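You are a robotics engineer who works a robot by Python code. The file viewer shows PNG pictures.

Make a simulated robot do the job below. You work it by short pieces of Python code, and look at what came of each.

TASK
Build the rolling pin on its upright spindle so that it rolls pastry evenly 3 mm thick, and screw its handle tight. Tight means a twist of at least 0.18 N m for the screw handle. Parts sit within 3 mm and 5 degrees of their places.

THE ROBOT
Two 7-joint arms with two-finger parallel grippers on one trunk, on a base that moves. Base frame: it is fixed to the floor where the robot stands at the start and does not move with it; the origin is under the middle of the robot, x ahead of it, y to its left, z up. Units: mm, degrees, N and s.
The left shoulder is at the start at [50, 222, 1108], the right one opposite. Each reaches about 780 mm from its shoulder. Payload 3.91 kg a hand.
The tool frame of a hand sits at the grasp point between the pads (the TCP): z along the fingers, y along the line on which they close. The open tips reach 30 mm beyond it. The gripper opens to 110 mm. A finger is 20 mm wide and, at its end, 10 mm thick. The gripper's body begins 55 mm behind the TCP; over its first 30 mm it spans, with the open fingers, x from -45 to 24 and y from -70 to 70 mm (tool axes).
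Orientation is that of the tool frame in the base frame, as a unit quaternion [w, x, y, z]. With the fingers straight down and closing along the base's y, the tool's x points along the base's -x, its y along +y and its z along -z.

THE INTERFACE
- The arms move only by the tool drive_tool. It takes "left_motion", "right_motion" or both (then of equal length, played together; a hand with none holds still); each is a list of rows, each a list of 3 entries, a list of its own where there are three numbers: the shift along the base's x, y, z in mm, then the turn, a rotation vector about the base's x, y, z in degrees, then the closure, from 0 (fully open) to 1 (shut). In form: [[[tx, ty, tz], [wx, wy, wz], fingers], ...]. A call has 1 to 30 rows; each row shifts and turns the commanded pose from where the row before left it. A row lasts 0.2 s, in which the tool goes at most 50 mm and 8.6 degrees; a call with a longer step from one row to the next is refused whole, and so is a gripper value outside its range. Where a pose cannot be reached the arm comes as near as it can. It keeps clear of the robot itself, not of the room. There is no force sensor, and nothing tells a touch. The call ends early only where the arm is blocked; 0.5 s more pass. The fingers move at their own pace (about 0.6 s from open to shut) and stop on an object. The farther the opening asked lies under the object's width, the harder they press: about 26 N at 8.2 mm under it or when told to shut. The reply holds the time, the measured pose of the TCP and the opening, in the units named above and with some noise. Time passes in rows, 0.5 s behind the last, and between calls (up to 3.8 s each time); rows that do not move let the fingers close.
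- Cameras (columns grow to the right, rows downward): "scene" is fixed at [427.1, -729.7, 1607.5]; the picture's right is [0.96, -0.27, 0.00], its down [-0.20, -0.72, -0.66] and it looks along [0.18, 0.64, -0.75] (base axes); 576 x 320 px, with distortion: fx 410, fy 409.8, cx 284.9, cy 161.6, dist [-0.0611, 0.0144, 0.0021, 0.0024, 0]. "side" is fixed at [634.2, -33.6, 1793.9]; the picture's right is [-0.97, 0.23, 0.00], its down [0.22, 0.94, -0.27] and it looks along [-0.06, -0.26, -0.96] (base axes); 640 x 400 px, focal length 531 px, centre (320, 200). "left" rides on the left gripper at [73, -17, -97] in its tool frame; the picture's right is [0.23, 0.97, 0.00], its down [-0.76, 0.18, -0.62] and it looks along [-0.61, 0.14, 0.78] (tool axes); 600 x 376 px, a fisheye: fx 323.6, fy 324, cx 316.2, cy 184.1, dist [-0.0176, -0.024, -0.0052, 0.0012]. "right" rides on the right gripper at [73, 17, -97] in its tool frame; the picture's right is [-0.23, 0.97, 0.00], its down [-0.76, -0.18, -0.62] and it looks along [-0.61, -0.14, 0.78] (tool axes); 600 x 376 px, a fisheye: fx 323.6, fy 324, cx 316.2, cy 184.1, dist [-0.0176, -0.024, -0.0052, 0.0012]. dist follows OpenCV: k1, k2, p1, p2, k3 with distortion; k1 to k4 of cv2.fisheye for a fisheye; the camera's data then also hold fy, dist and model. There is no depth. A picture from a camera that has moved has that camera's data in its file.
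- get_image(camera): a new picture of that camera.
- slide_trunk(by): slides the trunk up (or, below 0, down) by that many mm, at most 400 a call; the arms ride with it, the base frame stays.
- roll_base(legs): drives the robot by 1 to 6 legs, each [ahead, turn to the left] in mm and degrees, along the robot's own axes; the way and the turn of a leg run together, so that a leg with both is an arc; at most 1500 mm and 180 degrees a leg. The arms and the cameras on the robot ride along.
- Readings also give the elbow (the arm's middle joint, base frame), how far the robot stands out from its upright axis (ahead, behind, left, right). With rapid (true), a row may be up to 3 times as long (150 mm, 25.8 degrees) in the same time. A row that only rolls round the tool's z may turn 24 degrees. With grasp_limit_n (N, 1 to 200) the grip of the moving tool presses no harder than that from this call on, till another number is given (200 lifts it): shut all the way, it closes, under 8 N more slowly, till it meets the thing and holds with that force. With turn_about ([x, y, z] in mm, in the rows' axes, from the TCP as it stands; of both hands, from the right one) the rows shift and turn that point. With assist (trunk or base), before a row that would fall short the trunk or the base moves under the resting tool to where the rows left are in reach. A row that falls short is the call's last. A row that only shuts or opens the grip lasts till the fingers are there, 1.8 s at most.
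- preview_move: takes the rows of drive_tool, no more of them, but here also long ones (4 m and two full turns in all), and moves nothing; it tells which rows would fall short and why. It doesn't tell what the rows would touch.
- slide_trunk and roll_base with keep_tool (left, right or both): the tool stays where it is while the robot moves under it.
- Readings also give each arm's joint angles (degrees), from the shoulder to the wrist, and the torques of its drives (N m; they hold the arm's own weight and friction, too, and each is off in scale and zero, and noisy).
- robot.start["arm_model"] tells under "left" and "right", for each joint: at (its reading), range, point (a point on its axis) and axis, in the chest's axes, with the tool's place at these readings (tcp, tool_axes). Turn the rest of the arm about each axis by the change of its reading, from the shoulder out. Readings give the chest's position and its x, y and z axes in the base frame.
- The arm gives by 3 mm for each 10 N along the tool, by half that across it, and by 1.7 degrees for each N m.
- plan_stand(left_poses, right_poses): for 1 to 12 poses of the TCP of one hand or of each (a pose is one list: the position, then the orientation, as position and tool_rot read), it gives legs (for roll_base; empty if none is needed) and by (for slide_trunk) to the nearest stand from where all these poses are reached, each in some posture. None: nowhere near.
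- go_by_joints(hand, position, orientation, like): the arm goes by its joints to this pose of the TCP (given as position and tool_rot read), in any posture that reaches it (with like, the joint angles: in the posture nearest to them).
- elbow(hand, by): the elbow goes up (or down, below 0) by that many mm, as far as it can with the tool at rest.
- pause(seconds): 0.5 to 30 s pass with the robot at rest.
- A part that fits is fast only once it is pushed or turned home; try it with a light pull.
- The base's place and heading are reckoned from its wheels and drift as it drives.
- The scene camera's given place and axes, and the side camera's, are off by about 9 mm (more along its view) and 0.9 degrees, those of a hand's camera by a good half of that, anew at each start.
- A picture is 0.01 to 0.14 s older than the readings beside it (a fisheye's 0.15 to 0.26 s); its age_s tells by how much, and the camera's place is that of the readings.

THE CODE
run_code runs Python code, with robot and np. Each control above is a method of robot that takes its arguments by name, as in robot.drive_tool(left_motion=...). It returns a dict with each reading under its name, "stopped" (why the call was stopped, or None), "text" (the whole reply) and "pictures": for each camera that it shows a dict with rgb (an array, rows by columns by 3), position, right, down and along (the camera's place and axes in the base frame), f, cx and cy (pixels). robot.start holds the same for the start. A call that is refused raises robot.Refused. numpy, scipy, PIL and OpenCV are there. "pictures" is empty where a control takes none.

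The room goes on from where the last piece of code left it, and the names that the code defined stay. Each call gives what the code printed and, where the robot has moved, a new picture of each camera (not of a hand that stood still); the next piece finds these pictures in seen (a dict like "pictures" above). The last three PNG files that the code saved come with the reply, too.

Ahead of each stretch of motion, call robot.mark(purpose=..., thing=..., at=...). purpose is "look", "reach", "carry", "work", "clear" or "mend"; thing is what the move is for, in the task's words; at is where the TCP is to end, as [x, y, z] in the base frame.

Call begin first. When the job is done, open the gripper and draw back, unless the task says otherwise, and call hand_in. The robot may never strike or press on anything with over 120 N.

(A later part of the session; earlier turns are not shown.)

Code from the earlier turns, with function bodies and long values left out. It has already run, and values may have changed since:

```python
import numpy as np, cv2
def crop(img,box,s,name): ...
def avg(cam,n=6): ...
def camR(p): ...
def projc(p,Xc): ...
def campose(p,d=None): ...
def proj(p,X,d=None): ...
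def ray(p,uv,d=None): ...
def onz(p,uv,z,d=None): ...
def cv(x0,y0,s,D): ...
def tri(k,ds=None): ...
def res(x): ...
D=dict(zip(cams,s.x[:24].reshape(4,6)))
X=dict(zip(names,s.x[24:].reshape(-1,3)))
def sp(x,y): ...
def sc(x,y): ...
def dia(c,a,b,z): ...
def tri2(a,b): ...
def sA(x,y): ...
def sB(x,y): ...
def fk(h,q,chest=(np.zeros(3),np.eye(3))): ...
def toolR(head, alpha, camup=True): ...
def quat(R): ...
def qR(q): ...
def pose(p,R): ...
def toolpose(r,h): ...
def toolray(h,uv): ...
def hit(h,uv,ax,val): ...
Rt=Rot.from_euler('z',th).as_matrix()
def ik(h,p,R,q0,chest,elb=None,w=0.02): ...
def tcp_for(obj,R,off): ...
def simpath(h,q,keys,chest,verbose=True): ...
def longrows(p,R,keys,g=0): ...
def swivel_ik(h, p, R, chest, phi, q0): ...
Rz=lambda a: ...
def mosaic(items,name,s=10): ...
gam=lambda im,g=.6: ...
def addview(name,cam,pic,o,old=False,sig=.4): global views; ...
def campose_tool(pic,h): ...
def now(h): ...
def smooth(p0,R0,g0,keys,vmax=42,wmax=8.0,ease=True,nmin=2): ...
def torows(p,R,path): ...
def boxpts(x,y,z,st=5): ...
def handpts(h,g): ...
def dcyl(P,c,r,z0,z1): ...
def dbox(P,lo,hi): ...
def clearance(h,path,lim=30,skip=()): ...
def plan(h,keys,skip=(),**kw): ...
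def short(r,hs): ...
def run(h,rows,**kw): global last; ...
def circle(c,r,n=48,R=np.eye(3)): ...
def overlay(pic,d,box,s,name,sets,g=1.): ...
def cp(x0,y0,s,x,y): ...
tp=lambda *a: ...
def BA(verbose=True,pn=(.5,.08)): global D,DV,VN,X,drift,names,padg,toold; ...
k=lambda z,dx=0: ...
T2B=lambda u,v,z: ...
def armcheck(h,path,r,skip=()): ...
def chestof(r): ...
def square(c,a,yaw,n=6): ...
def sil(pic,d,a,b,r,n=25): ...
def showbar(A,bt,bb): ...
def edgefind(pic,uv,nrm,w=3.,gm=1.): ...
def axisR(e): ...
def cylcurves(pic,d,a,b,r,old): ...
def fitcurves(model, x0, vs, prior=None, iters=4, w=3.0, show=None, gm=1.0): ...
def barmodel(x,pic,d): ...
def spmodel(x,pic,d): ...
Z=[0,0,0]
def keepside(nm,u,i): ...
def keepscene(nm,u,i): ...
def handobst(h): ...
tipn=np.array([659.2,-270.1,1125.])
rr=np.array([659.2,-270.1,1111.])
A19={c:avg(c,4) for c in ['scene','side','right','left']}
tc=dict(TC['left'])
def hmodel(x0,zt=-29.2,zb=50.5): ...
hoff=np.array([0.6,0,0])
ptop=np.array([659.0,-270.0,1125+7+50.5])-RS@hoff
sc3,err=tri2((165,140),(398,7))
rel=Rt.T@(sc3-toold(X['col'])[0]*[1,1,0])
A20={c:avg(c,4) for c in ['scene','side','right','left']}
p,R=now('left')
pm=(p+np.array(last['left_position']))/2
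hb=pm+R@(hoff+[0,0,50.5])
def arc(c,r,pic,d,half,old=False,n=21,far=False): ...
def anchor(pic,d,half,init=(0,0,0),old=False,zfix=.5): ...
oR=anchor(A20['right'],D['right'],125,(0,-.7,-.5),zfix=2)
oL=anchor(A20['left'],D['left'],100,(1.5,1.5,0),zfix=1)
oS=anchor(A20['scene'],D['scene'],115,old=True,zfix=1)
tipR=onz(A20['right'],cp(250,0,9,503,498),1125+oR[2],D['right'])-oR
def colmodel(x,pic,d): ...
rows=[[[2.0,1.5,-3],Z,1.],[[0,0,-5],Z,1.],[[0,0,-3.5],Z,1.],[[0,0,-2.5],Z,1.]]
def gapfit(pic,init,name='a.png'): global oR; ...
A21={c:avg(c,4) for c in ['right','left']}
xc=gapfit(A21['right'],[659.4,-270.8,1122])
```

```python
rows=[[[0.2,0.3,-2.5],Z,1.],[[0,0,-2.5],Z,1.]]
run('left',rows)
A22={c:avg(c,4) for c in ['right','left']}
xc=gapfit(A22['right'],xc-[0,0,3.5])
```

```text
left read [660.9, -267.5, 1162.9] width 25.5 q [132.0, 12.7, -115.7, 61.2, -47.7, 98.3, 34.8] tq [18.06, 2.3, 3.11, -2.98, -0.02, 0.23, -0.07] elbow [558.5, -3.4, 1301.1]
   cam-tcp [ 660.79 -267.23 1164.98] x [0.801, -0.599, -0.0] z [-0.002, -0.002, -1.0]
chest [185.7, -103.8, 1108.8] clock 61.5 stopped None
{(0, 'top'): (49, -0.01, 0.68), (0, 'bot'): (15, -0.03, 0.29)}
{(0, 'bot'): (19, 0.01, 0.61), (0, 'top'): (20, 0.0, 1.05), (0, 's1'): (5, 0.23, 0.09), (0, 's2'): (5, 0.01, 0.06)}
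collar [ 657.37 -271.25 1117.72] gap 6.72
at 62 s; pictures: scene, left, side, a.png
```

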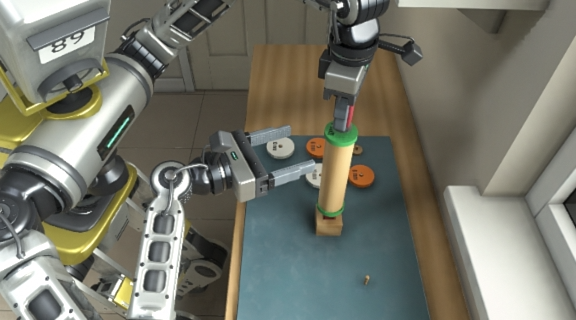

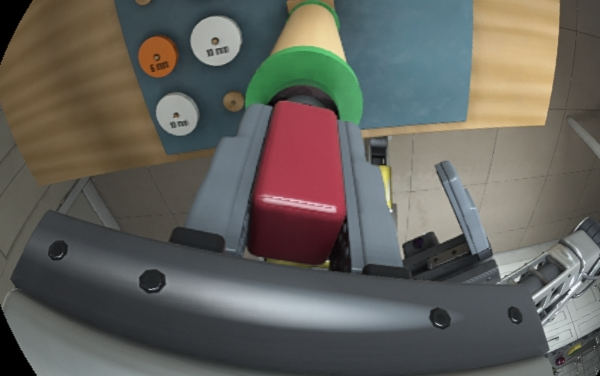

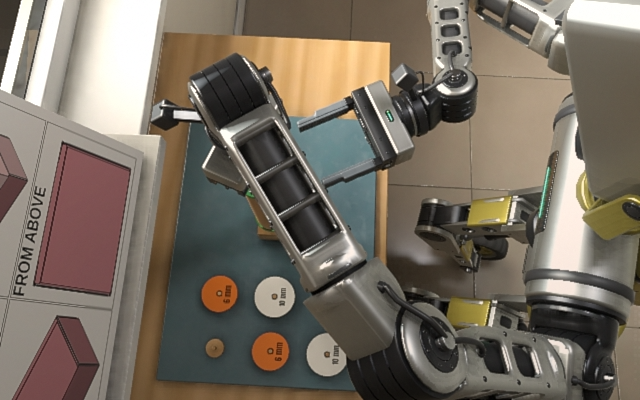

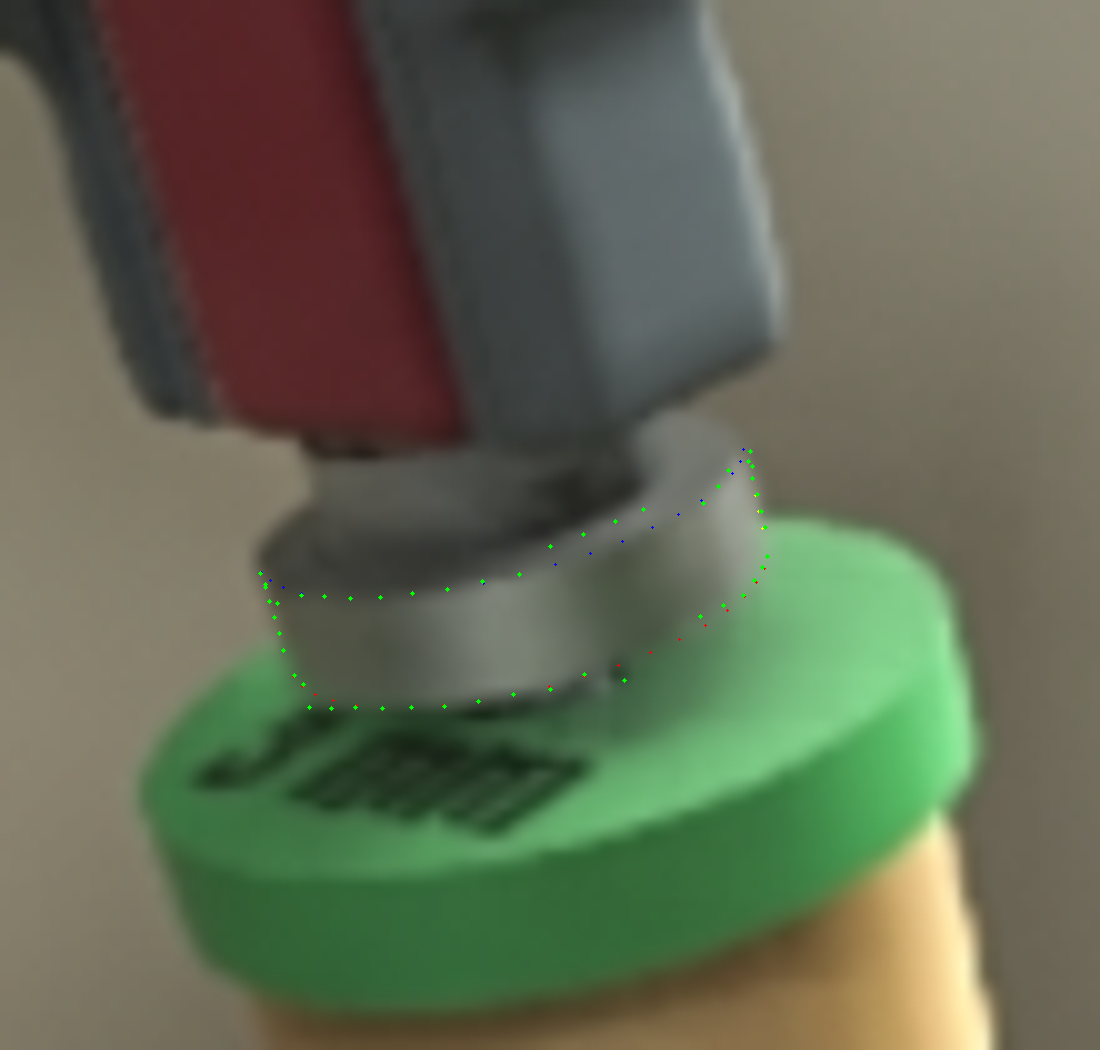

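```python
print(oR)
def gapfit(pic,z0,name='a.png'):
    global oR
    d=D['right'];oR=anchor(pic,d,85,oR,zfix=2)
    def m(x,pic,d):
        c=np.array([659.4,x[0],x[1]])+oR;s1,s2=sil(pic,d,c+[0,0,1.5],c+[0,0,6.5],x[2],5)
        return dict(bot=arc(c,x[2],pic,d,80),top=arc(c+[0,0,8],x[2],pic,d,80),s1=s1,s2=s2)
    x=fitcurves(m,[-271,z0,17],[(pic,d,lambda *a:True)],prior=lambda x:[(x[2]-17)/.1],w=2,show={0:((255,5,365,110),10,name)})
    print('ring off',oR,'collar',x,'gap',round(x[1]-1111,2));return x[1]
gapfit(A21['right'],1123.4);zc=gapfit(A22['right'],1117.5)
run('left',[[[-.4,-.6,-1.5],Z,1.],[[0,0,-1.5],Z,1.]])
A23={c:avg(c,4) for c in ['right','left']}
zc=gapfit(A23['right'],zc-1.5)
```

```text
[ 1.47  1.43 -1.12]
{(0, 'top'): (50, 0.06, 0.71), (0, 'bot'): (15, -0.1, 0.44)}
{(0, 'bot'): (21, -0.11, 0.33), (0, 'top'): (20, 0.07, 0.89), (0, 's1'): (5, 0.1, 0.13), (0, 's2'): (5, 0.1, 0.11)}
ring off [ 0.41 -0.56 -0.49] collar [-271.27 1123.26   16.94] gap 12.26
{(0, 'top'): (49, 0.02, 0.74), (0, 'bot'): (15, -0.08, 0.3)}
{(0, 'bot'): (19, 0.07, 0.63), (0, 'top'): (20, -0.02, 1.03), (0, 's1'): (5, 0.11, 0.1), (0, 's2'): (5, 0.11, 0.06)}
ring off [ 0.87  1.3  -0.8 ] collar [-270.73 1116.93   16.95] gap 5.93
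left read [659.4, -267.6, 1164.0] width 25.5 q [131.9, 12.6, -115.7, 61.2, -47.8, 98.3, 34.9] tq [15.0, 0.81, 2.56, -2.05, -0.03, -0.03, 0.03] elbow [558.5, -3.4, 1301.1]
   cam-tcp [ 659.28 -268.56 1163.3 ] x [0.801, -0.598, 0.002] z [0.0, -0.002, -1.0]
chest [185.2, -103.5, 1109.0] clock 62.2 stopped None
{(0, 'top'): (49, 0.05, 0.67), (0, 'bot'): (15, -0.09, 0.25)}
{(0, 'bot'): (18, -0.04, 0.53), (0, 'top'): (20, 0.01, 1.0), (0, 's1'): (5, 0.17, 0.69), (0, 's2'): (5, 0.12, 0.06)}
ring off [0.86 1.21 1.16] collar [-270.62 1115.85   16.99] gap 4.85
at 62 s; pictures: scene, side, a.png
```

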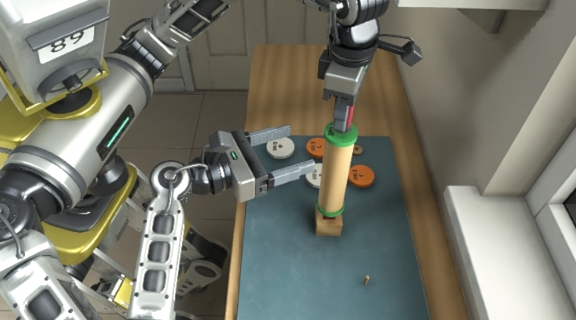

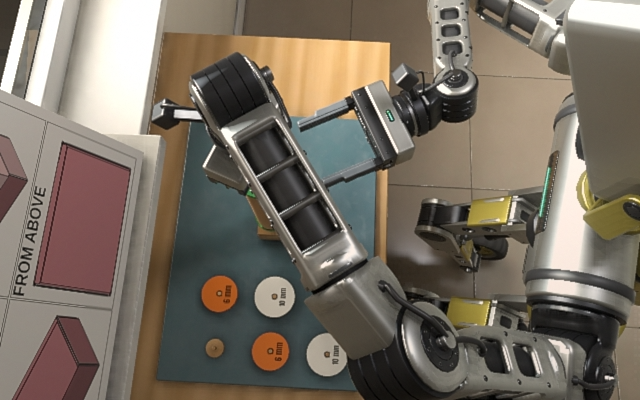

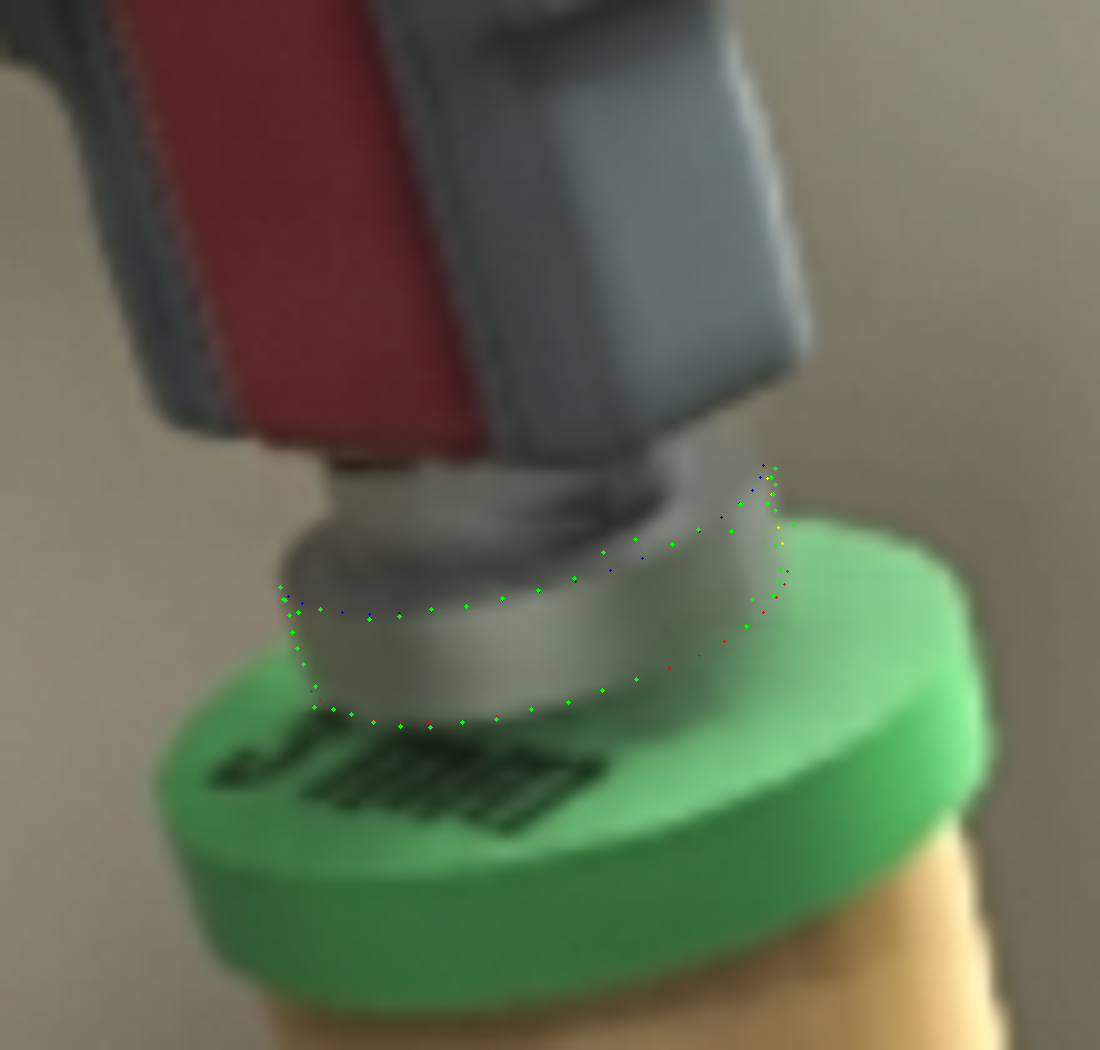

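```python
prof=[12,20,22,22,22,22,22,20,12,6]
def roll(prof,sg,g,dz=0):
    t=sum(prof);return [[[0,0,dz*a/t],[0,0,float(sg*a)],g] for a in prof]
for dz in (-.8,0):
    try:print(dz,robot.preview_move(left_motion=roll(prof,-1,1.,dz))['text'])
    except robot.Refused as e:print(dz,e)
robot.mark(purpose="work",thing="screw handle",at=[659.,-270.,1162.])
try: run('left',roll(prof,-1,1.,-.8))
except robot.Refused as e:
    print(e);run('left',roll(prof,-1,1.))
A24={c:avg(c,4) for c in ['right','left']}
zc=gapfit(A24['right'],zc-1)
```

```text
-0.8 every row is in reach
0 every row is in reach
left read [660.7, -269.3, 1162.9] width 25.5 q [121.7, 15.2, -95.5, 61.1, -64.1, 107.0, -138.8] tq [14.95, 0.45, 3.17, -1.22, -0.02, 0.2, -0.17] elbow [582.1, -5.6, 1258.0]
   cam-tcp [ 660.08 -269.6  1163.17] x [-0.804, 0.595, -0.003] z [0.001, -0.003, -1.0]
chest [185.3, -103.6, 1108.7] clock 64.6 stopped None
{(0, 'top'): (49, 0.06, 0.62), (0, 'bot'): (15, -0.03, 0.47)}
{(0, 'bot'): (19, -0.07, 0.69), (0, 'top'): (20, -0.08, 0.92), (0, 's1'): (5, 0.21, 0.27), (0, 's2'): (5, 0.09, 0.09)}
ring off [-0.47  2.51  0.69] collar [-270.63 1115.4    17.04] gap 4.4
at 65 s; pictures: scene, left, side, a.png
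```

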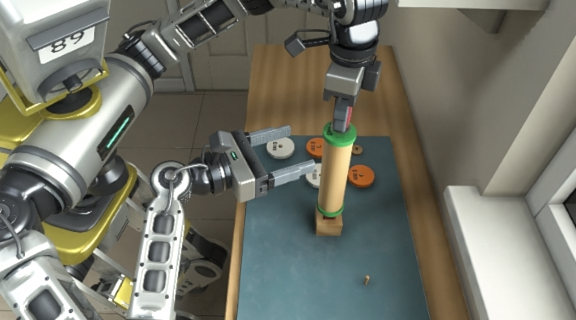

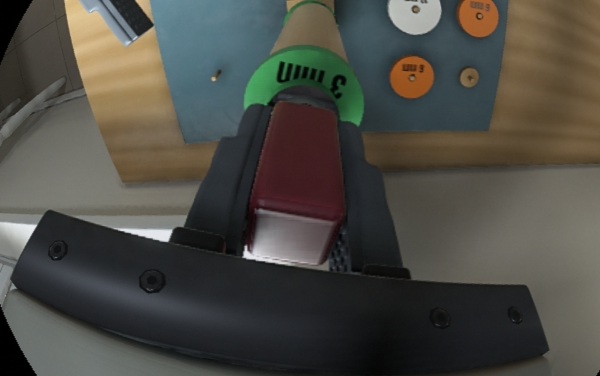

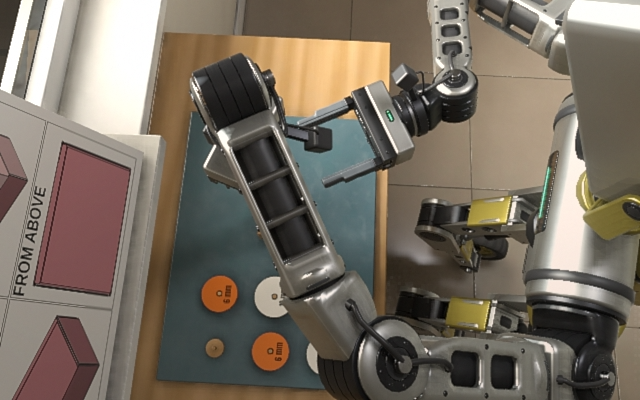

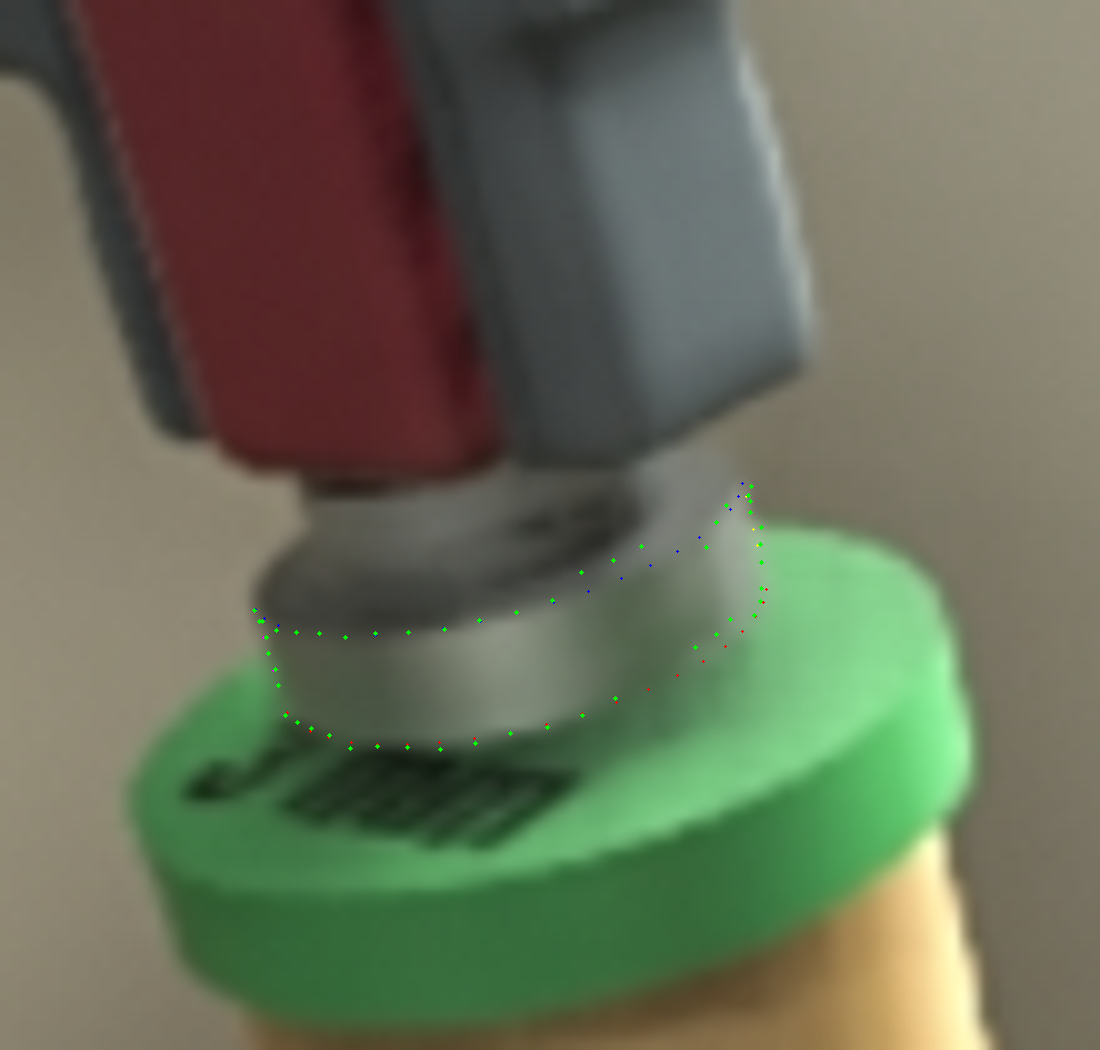

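```python
back=[16,24,24,24,24,24,22,15,7]
rows=[[Z,Z,.55]]+roll(back,1,.55,1.0)
run('left',rows)
A25={c:avg(c,4) for c in ['right','left','scene']}
zc=gapfit(A25['right'],zc)
tc['rgb']=A25['left']['rgb'];tc['rgbf']=A25['left']['rgbf']
overlay(tc,D['left'],(215,45,385,275),5,'b.png',hmodel(0,-29.2,49.3)[:2]+[circle([0,0,41.3],17)],g=.6)
mosaic([(A['scene']['rgb'],(318,112,366,152)) for A in (A19,A25)],'c.png',14)
```

```text
left read [659.5, -268.6, 1160.5] width 49.6 q [134.5, 11.2, -121.5, 61.4, -42.9, 95.9, 33.1] tq [16.29, 2.14, 3.12, -2.67, -0.01, 0.14, -0.05] elbow [547.9, -7.6, 1305.0]
   cam-tcp [ 659.38 -268.59 1161.82] x [0.803, -0.595, -0.004] z [-0.005, 0.0, -1.0]
chest [185.6, -103.7, 1108.8] clock 67.3 stopped None
{(0, 'top'): (46, 0.07, 0.62), (0, 'bot'): (15, -0.11, 0.41)}
{(0, 'bot'): (17, 0.01, 0.87), (0, 'top'): (20, -0.05, 1.17), (0, 's1'): (3, 0.08, 0.92), (0, 's2'): (5, 0.1, 0.12)}
ring off [0.32 1.02 1.22] collar [-270.26 1115.1    16.67] gap 4.1
at 67 s; pictures: scene, left, side, a.png, b.png, c.png
```

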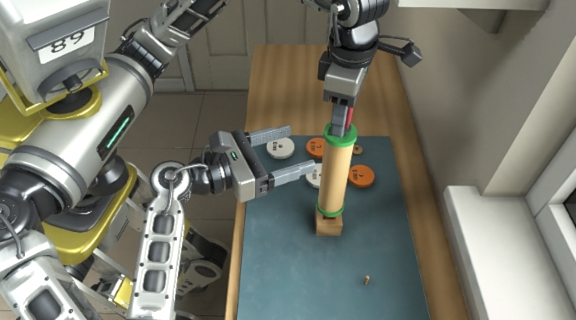

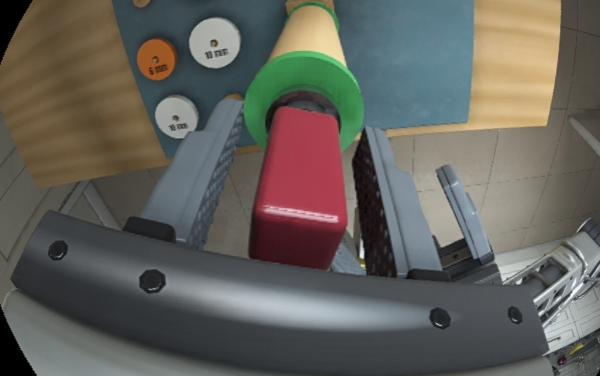

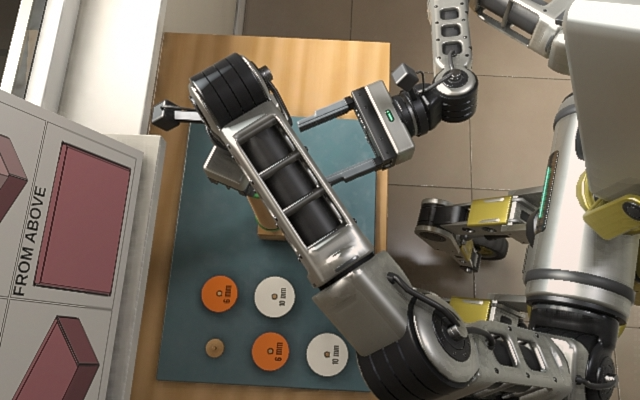

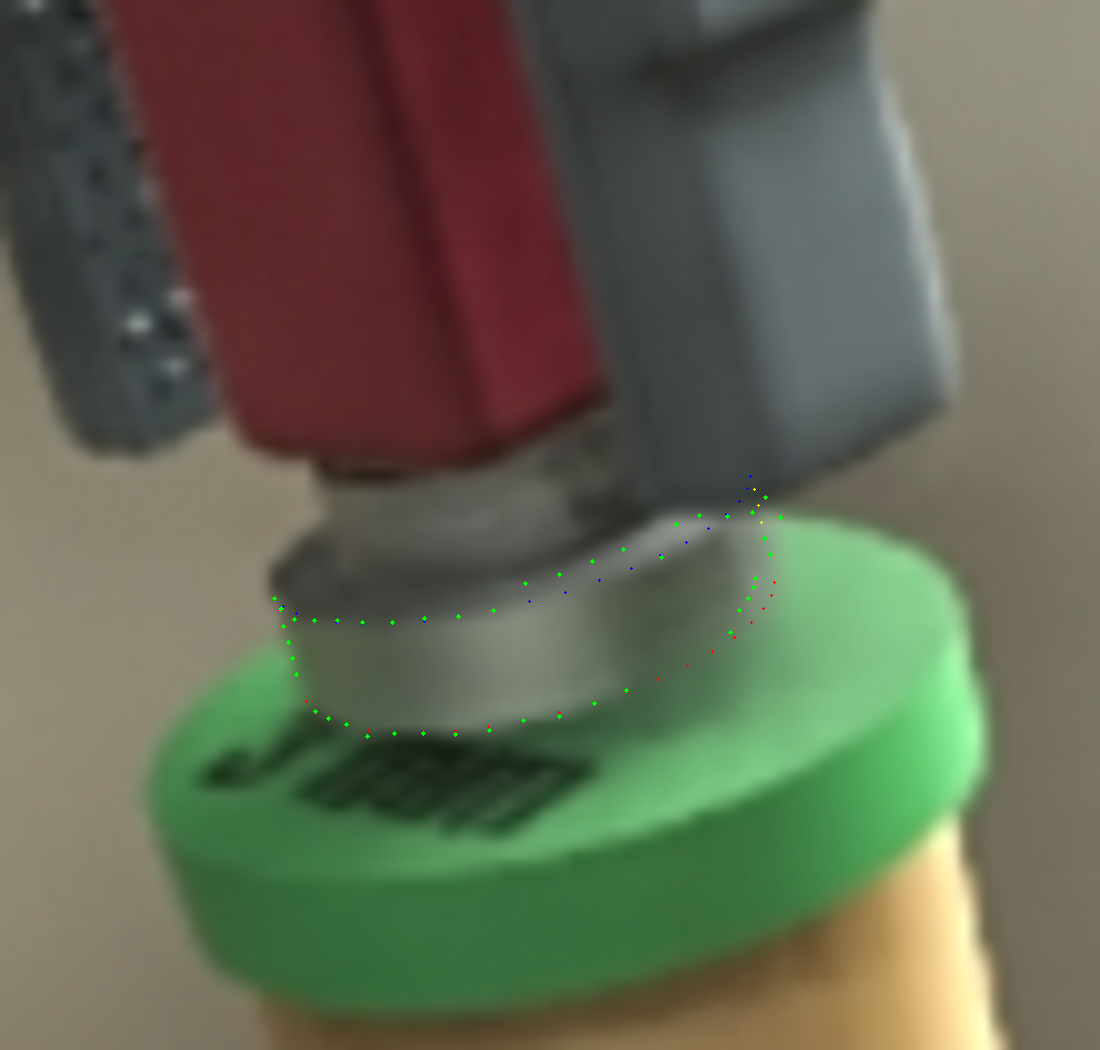

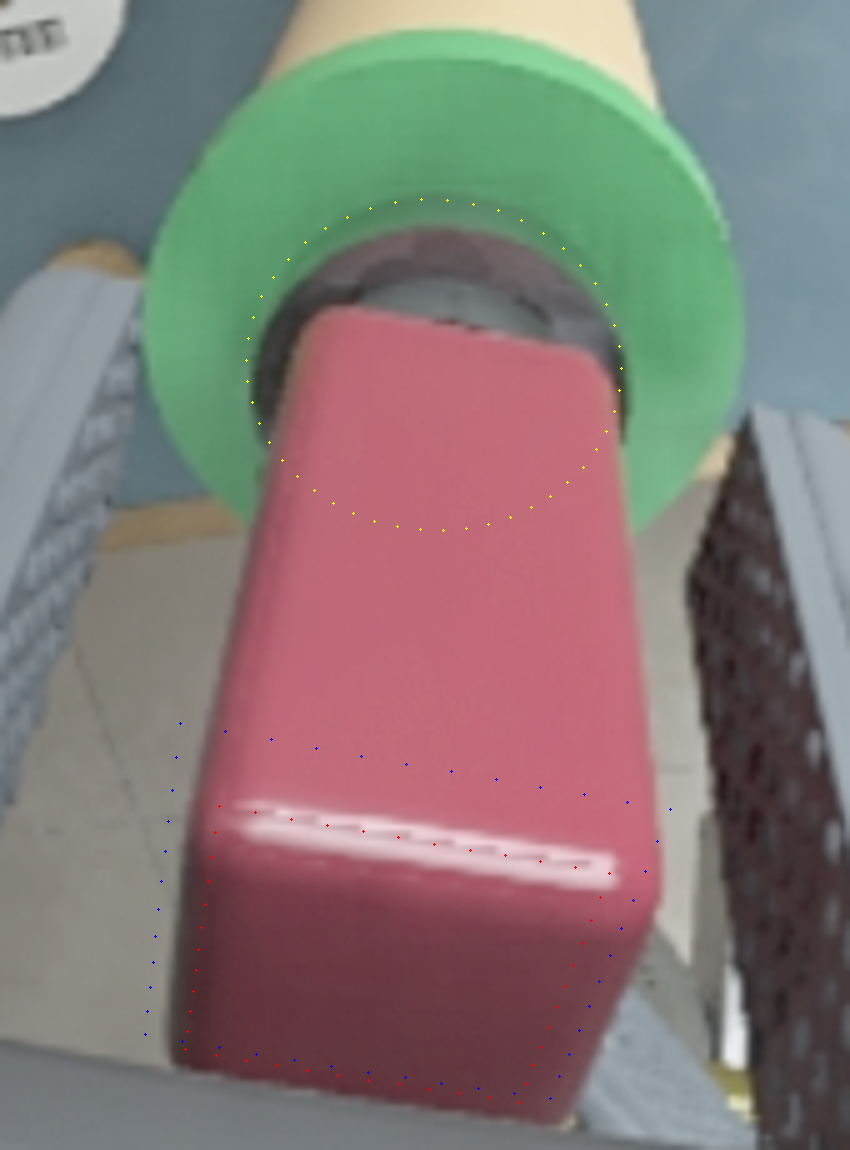

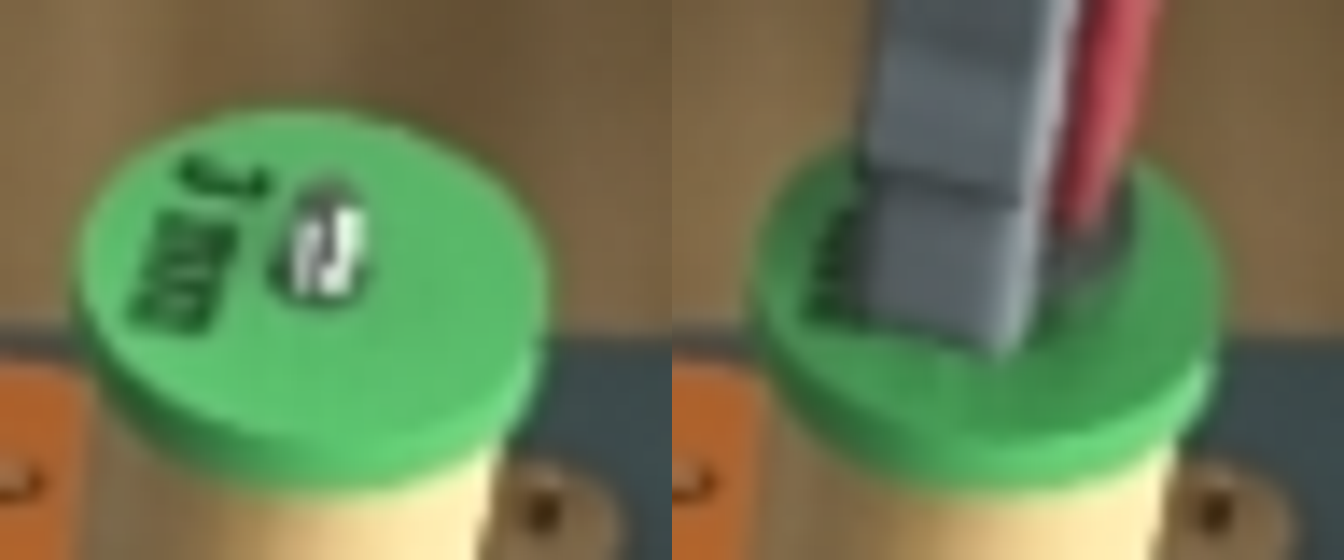

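```python
rows=[[[-1.,0.1,0],Z,.7],[Z,Z,1.]]+roll(prof,-1,1.,-1.2)
run('left',rows)
A26={c:avg(c,4) for c in ['right','left']}
zc=gapfit(A26['right'],zc-.8)
```

```text
left read [659.5, -268.0, 1161.0] width 25.3 q [121.6, 15.9, -95.3, 62.7, -64.4, 106.4, -138.3] tq [17.75, 0.64, 3.66, -1.74, 0.24, 0.47, -0.15] elbow [584.4, -3.9, 1259.8]
   cam-tcp [ 658.51 -269.   1160.74] x [-0.799, 0.601, -0.007] z [0.004, -0.006, -1.0]
chest [185.7, -103.7, 1109.4] clock 70.5 stopped None
{(0, 'top'): (49, 0.07, 0.73), (0, 'bot'): (15, -0.17, 0.49)}
{(0, 'bot'): (20, 0.0, 0.88), (0, 'top'): (20, -0.04, 0.95), (0, 's1'): (5, 0.18, 0.36), (0, 's2'): (5, 0.1, 0.09)}
ring off [-1.21  1.8  -0.3 ] collar [-270.63 1114.66   16.99] gap 3.66
at 70 s; pictures: scene, left, side, a.png
```

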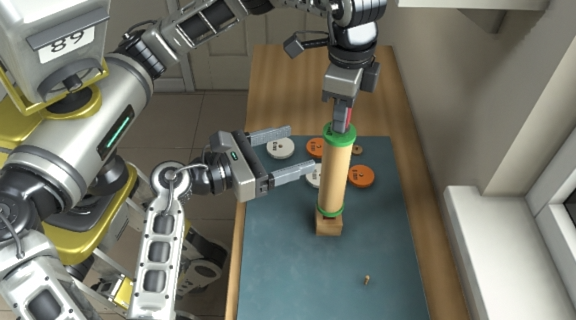

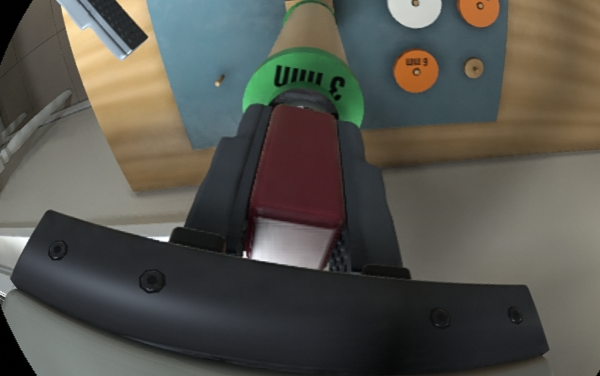

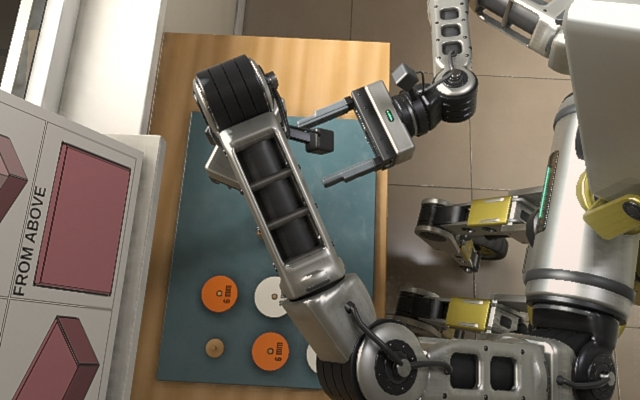

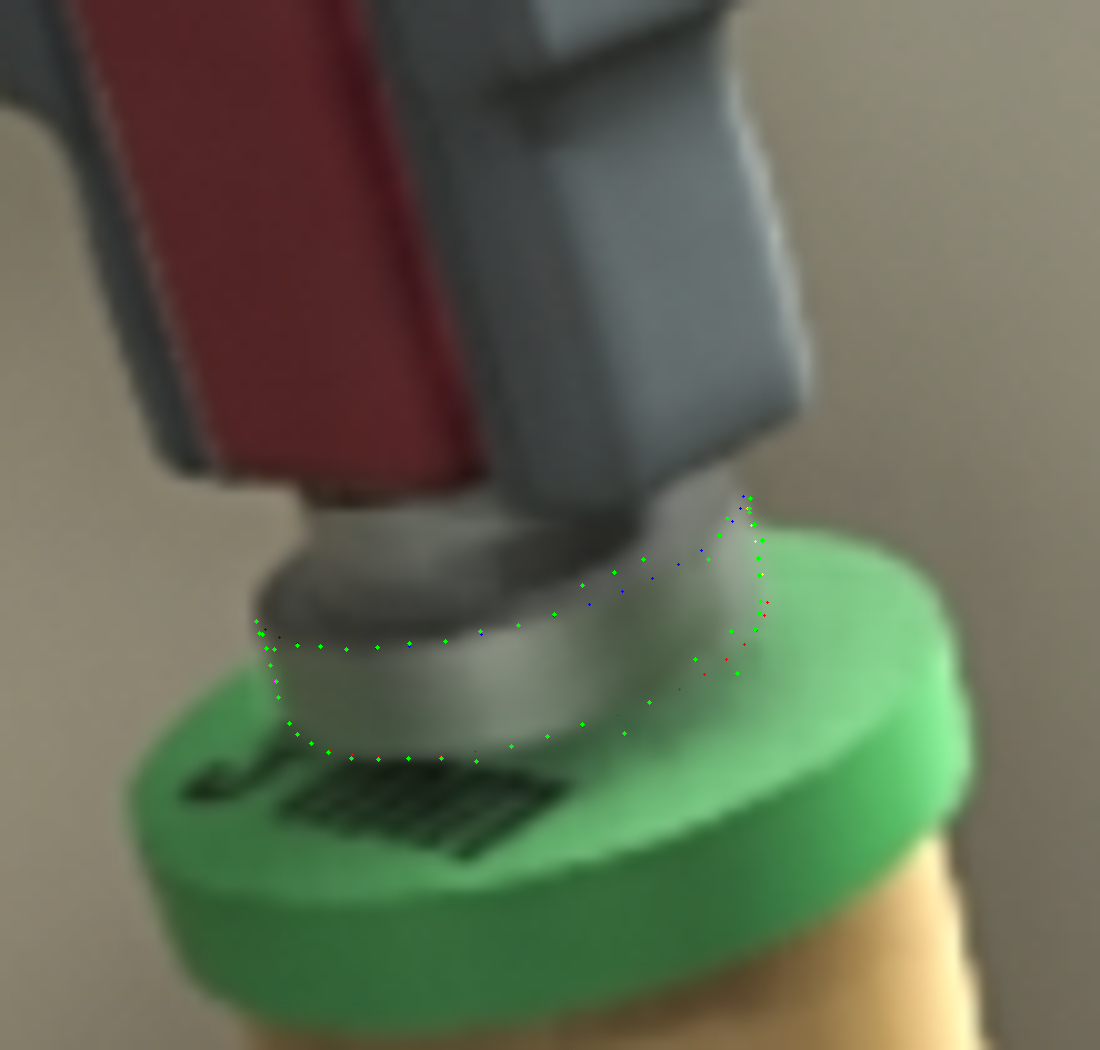

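```python
def stroke(shift=(0,0,0),pr=prof,dz=-.75):
    b=roll(back,1,.55);b[1][0]=[float(a) for a in shift];b[-1][2]=.62
    rows=[[Z,Z,.55]]+b+[[Z,Z,1.]]+roll(pr,-1,1.,dz*sum(pr)/180)
    return run('left',rows)
AS=[]
for i in range(3):
    r=stroke((.8,-.6,0) if i==0 else (0,0,0))
    A={c:avg(c,4) for c in ['right','left']};AS.append(A)
    zc=gapfit(A['right'],zc-.75)
    if r['stopped'] or zc<1112.2 or r['left_joint torques'][6]<-.3 or r['left_grip_width']>26.2:break
mosaic([(A['right']['rgb'],(262,30,358,112)) for A in [A26]+AS],'b.png',4)
```

```text
left read [659.1, -268.9, 1160.9] width 25.3 q [121.1, 15.6, -94.7, 62.2, -65.0, 106.8, -138.2] tq [15.51, 1.85, 3.7, -0.47, 0.05, 0.24, -0.1] elbow [585.2, -4.2, 1257.3]
   cam-tcp [ 659.61 -269.83 1159.76] x [-0.801, 0.599, -0.005] z [0.004, -0.003, -1.0]
chest [185.4, -103.7, 1109.3] clock 75.9 stopped None
{(0, 'top'): (48, 0.06, 0.64), (0, 'bot'): (15, -0.12, 0.49)}
{(0, 'bot'): (19, -0.03, 0.53), (0, 'top'): (19, -0.02, 0.98), (0, 's1'): (5, -0.2, 0.58), (0, 's2'): (5, 0.1, 0.14)}
ring off [-0.11  1.41 -0.43] collar [-270.51 1114.01   16.93] gap 3.01
left read [659.6, -268.9, 1159.5] width 25.3 q [120.8, 15.5, -94.4, 61.9, -65.2, 107.1, -138.6] tq [17.4, 2.02, 3.87, -1.2, 0.01, 0.19, -0.13] elbow [587.2, -5.7, 1255.8]
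   cam-tcp [ 659.68 -269.62 1159.46] x [-0.799, 0.602, -0.001] z [0.001, -0.001, -1.0]
chest [185.5, -103.7, 1109.0] clock 81.3 stopped None
{(0, 'top'): (46, 0.05, 0.72), (0, 'bot'): (15, -0.1, 0.41)}
{(0, 'bot'): (21, 0.01, 0.76), (0, 'top'): (20, -0.09, 0.88), (0, 's1'): (5, -0.46, 0.75), (0, 's2'): (5, 0.09, 0.31)}
ring off [ 0.01  0.69 -0.05] collar [-270.47 1113.27   16.91] gap 2.27
left read [659.3, -269.9, 1158.4] width 25.3 q [120.8, 15.7, -94.5, 62.2, -65.1, 106.8, -138.5] tq [15.56, 2.25, 3.31, -1.06, 0.0, 0.2, -0.1] elbow [588.3, -6.3, 1255.0]
   cam-tcp [ 659.6  -269.88 1159.15] x [-0.798, 0.602, -0.002] z [0.001, -0.003, -1.0]
chest [185.4, -103.7, 1108.5] clock 86.7 stopped None
{(0, 'top'): (39, 0.03, 0.76), (0, 'bot'): (15, -0.05, 0.43)}
{(0, 'bot'): (20, 0.08, 0.77), (0, 'top'): (20, -0.12, 0.91), (0, 's1'): (5, -0.06, 0.71), (0, 's2'): (5, 0.25, 0.71)}
ring off [0.36 1.   0.05] collar [-270.72 1112.65   16.94] gap 1.65
at 87 s; pictures: scene, side, a.png, b.png
```

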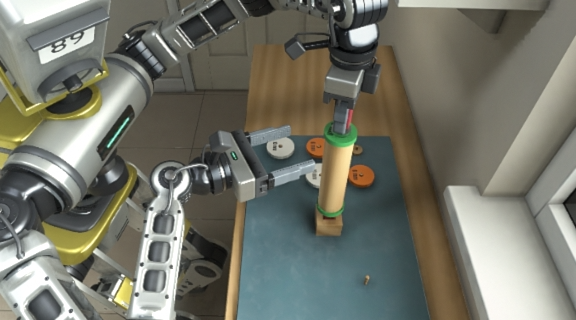

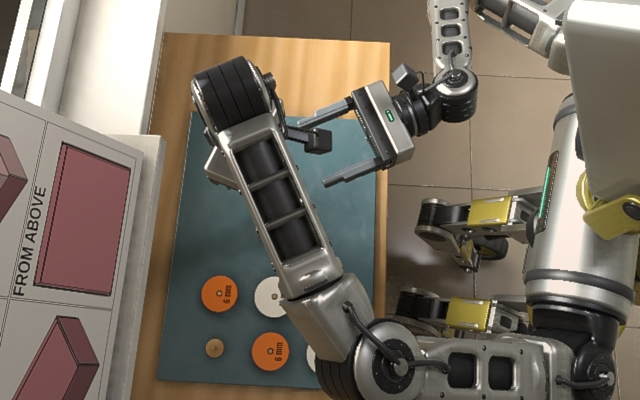

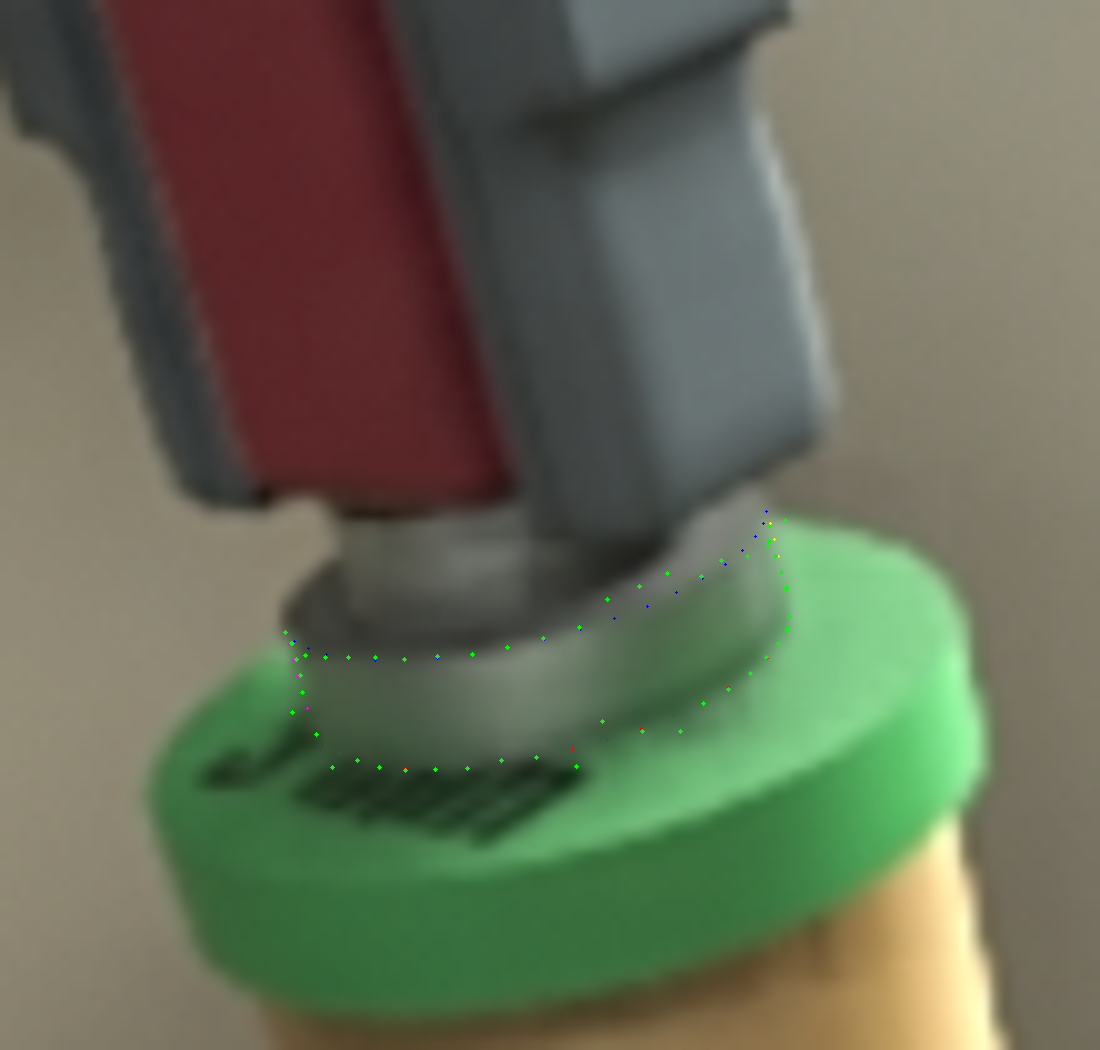

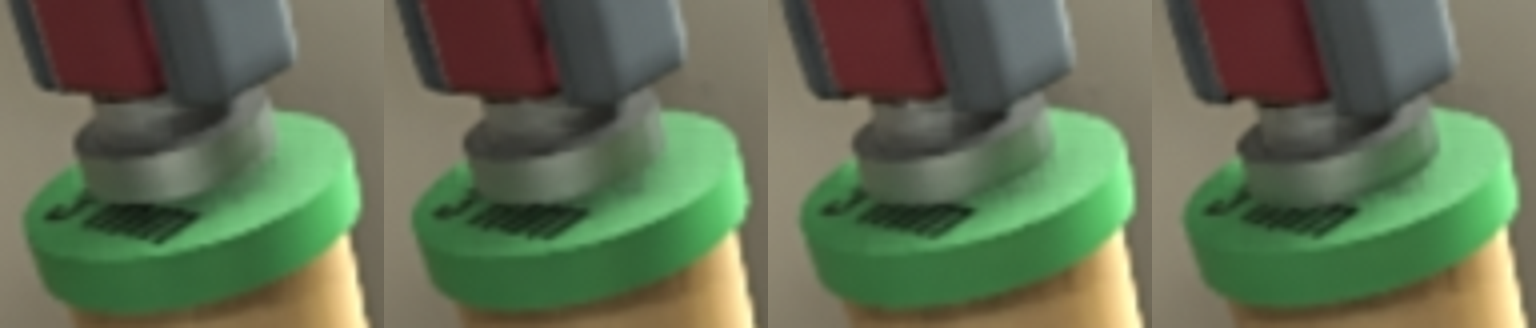

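```python
def regrip(lim=14):
    b=roll(back,1,.55);b[-1][2]=.62
    return [[Z,Z,.55]]+b+[[Z,Z,1.]]
r=run('left',regrip()+roll(prof,-1,1.,-.6),grasp_limit_n=14)
A27={c:avg(c,4) for c in ['right','left']}
zc=gapfit(A27['right'],zc-.64)
```

```text
left read [658.2, -269.6, 1157.5] width 26.2 q [120.8, 15.8, -94.9, 62.5, -64.9, 106.5, -138.4] tq [15.7, 2.68, 3.6, -1.29, -0.06, 0.4, -0.13] elbow [588.4, -7.8, 1255.0]
   cam-tcp [ 660.19 -269.79 1158.14] x [-0.799, 0.601, -0.001] z [-0.001, -0.003, -1.0]
chest [184.8, -102.7, 1108.6] clock 92.6 stopped None
{(0, 'top'): (39, 0.03, 0.78), (0, 'bot'): (15, -0.07, 0.5)}
{(0, 'bot'): (19, 0.04, 0.56), (0, 'top'): (20, -0.0, 0.74), (0, 's1'): (5, -0.18, 0.4), (0, 's2'): (5, 0.2, 0.37)}
ring off [ 0.71  1.27 -0.21] collar [-270.71 1112.03   16.9 ] gap 1.03
at 93 s; pictures: scene, side, a.png
```

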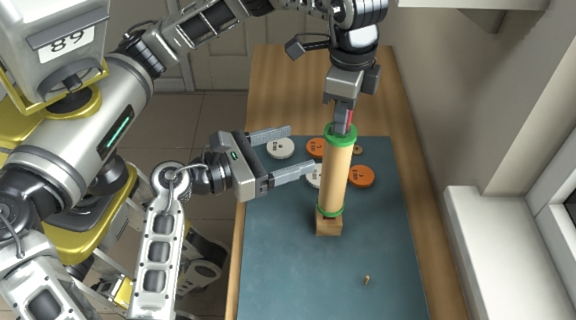

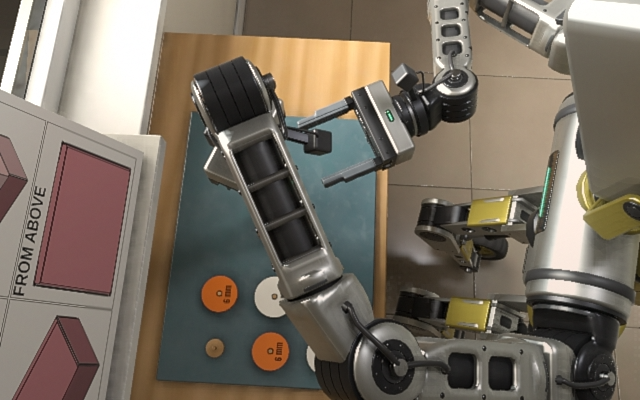

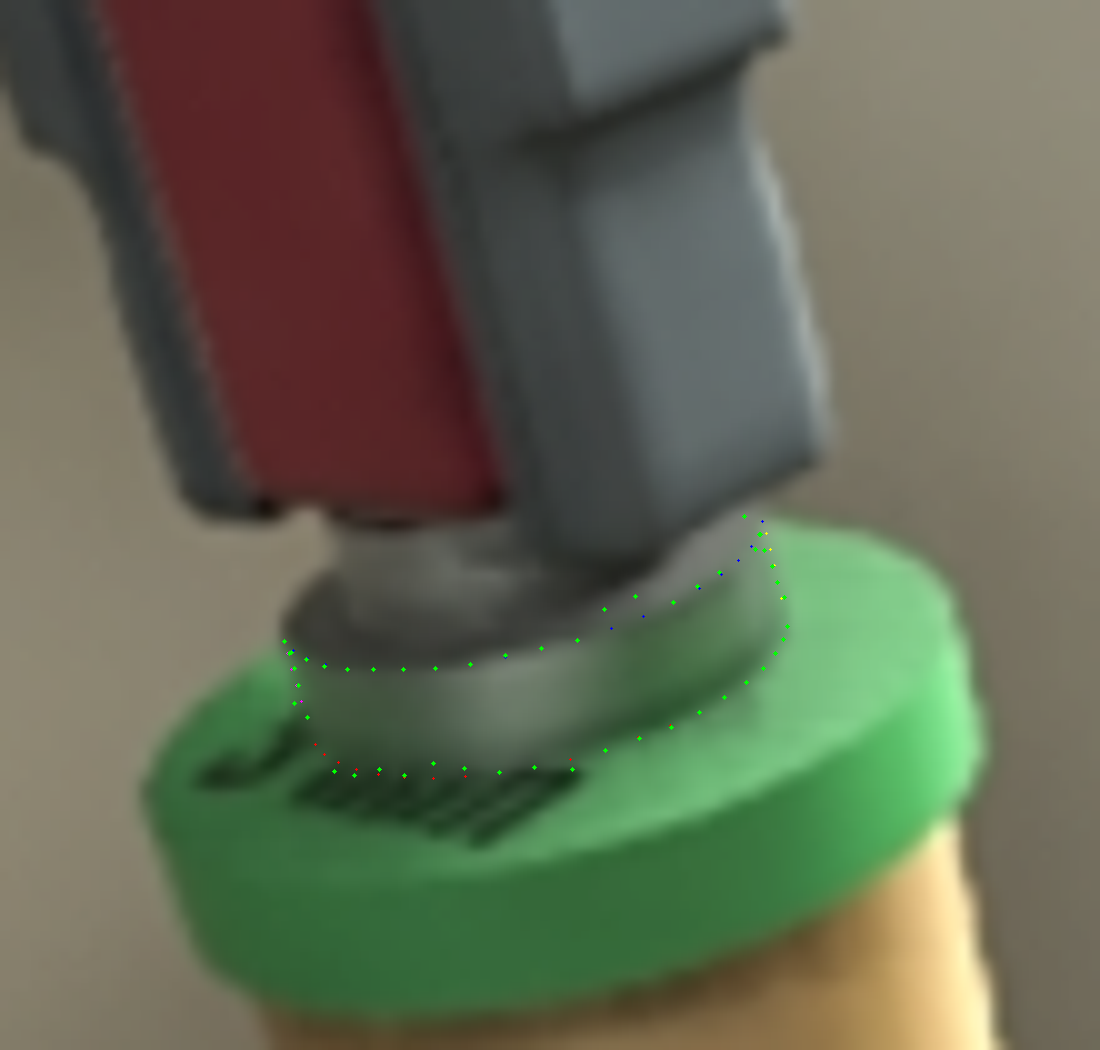

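```python
def part(pr,pre=[]):
    global last
    last=robot.drive_tool(left_motion=pre+roll(pr,-1,1.,-.62*sum(pr)/180));r=last
    p,R=now('left');print('turn',sum(pr),'tq7',r['left_joint torques'][6],'width',r['left_grip_width'],'heading',round(np.degrees(np.arctan2(R[1,0],R[0,0])),2),r['stopped'])
    return r['stopped'] or r['left_joint torques'][6]<-.23 or r['left_grip_width']>26.8
done=0
for i,pr in enumerate(([12,20,22,20,16],[14,18,13],[14,18,13])):
    stop=part(pr,regrip() if i==0 else []);done+=sum(pr)
    if stop:break
print(done)
A28={c:avg(c,4) for c in ['right','left']}
zc=gapfit(A28['right'],zc-.64*done/180)
```

```text
turn 90 tq7 -0.15 width 26.2 heading -126.66 None
turn 45 tq7 -0.1 width 26.2 heading -171.78 None
turn 45 tq7 -0.1 width 26.2 heading 143.28 None
180
{(0, 'top'): (42, 0.08, 0.77), (0, 'bot'): (15, -0.05, 0.4)}
{(0, 'bot'): (18, -0.02, 0.9), (0, 'top'): (19, 0.03, 0.89), (0, 's1'): (5, 0.05, 0.16), (0, 's2'): (4, 0.14, 0.16)}
ring off [-0.12  0.62 -0.07] collar [-270.51 1111.51   16.88] gap 0.51
at 99 s; pictures: scene, side, a.png
```

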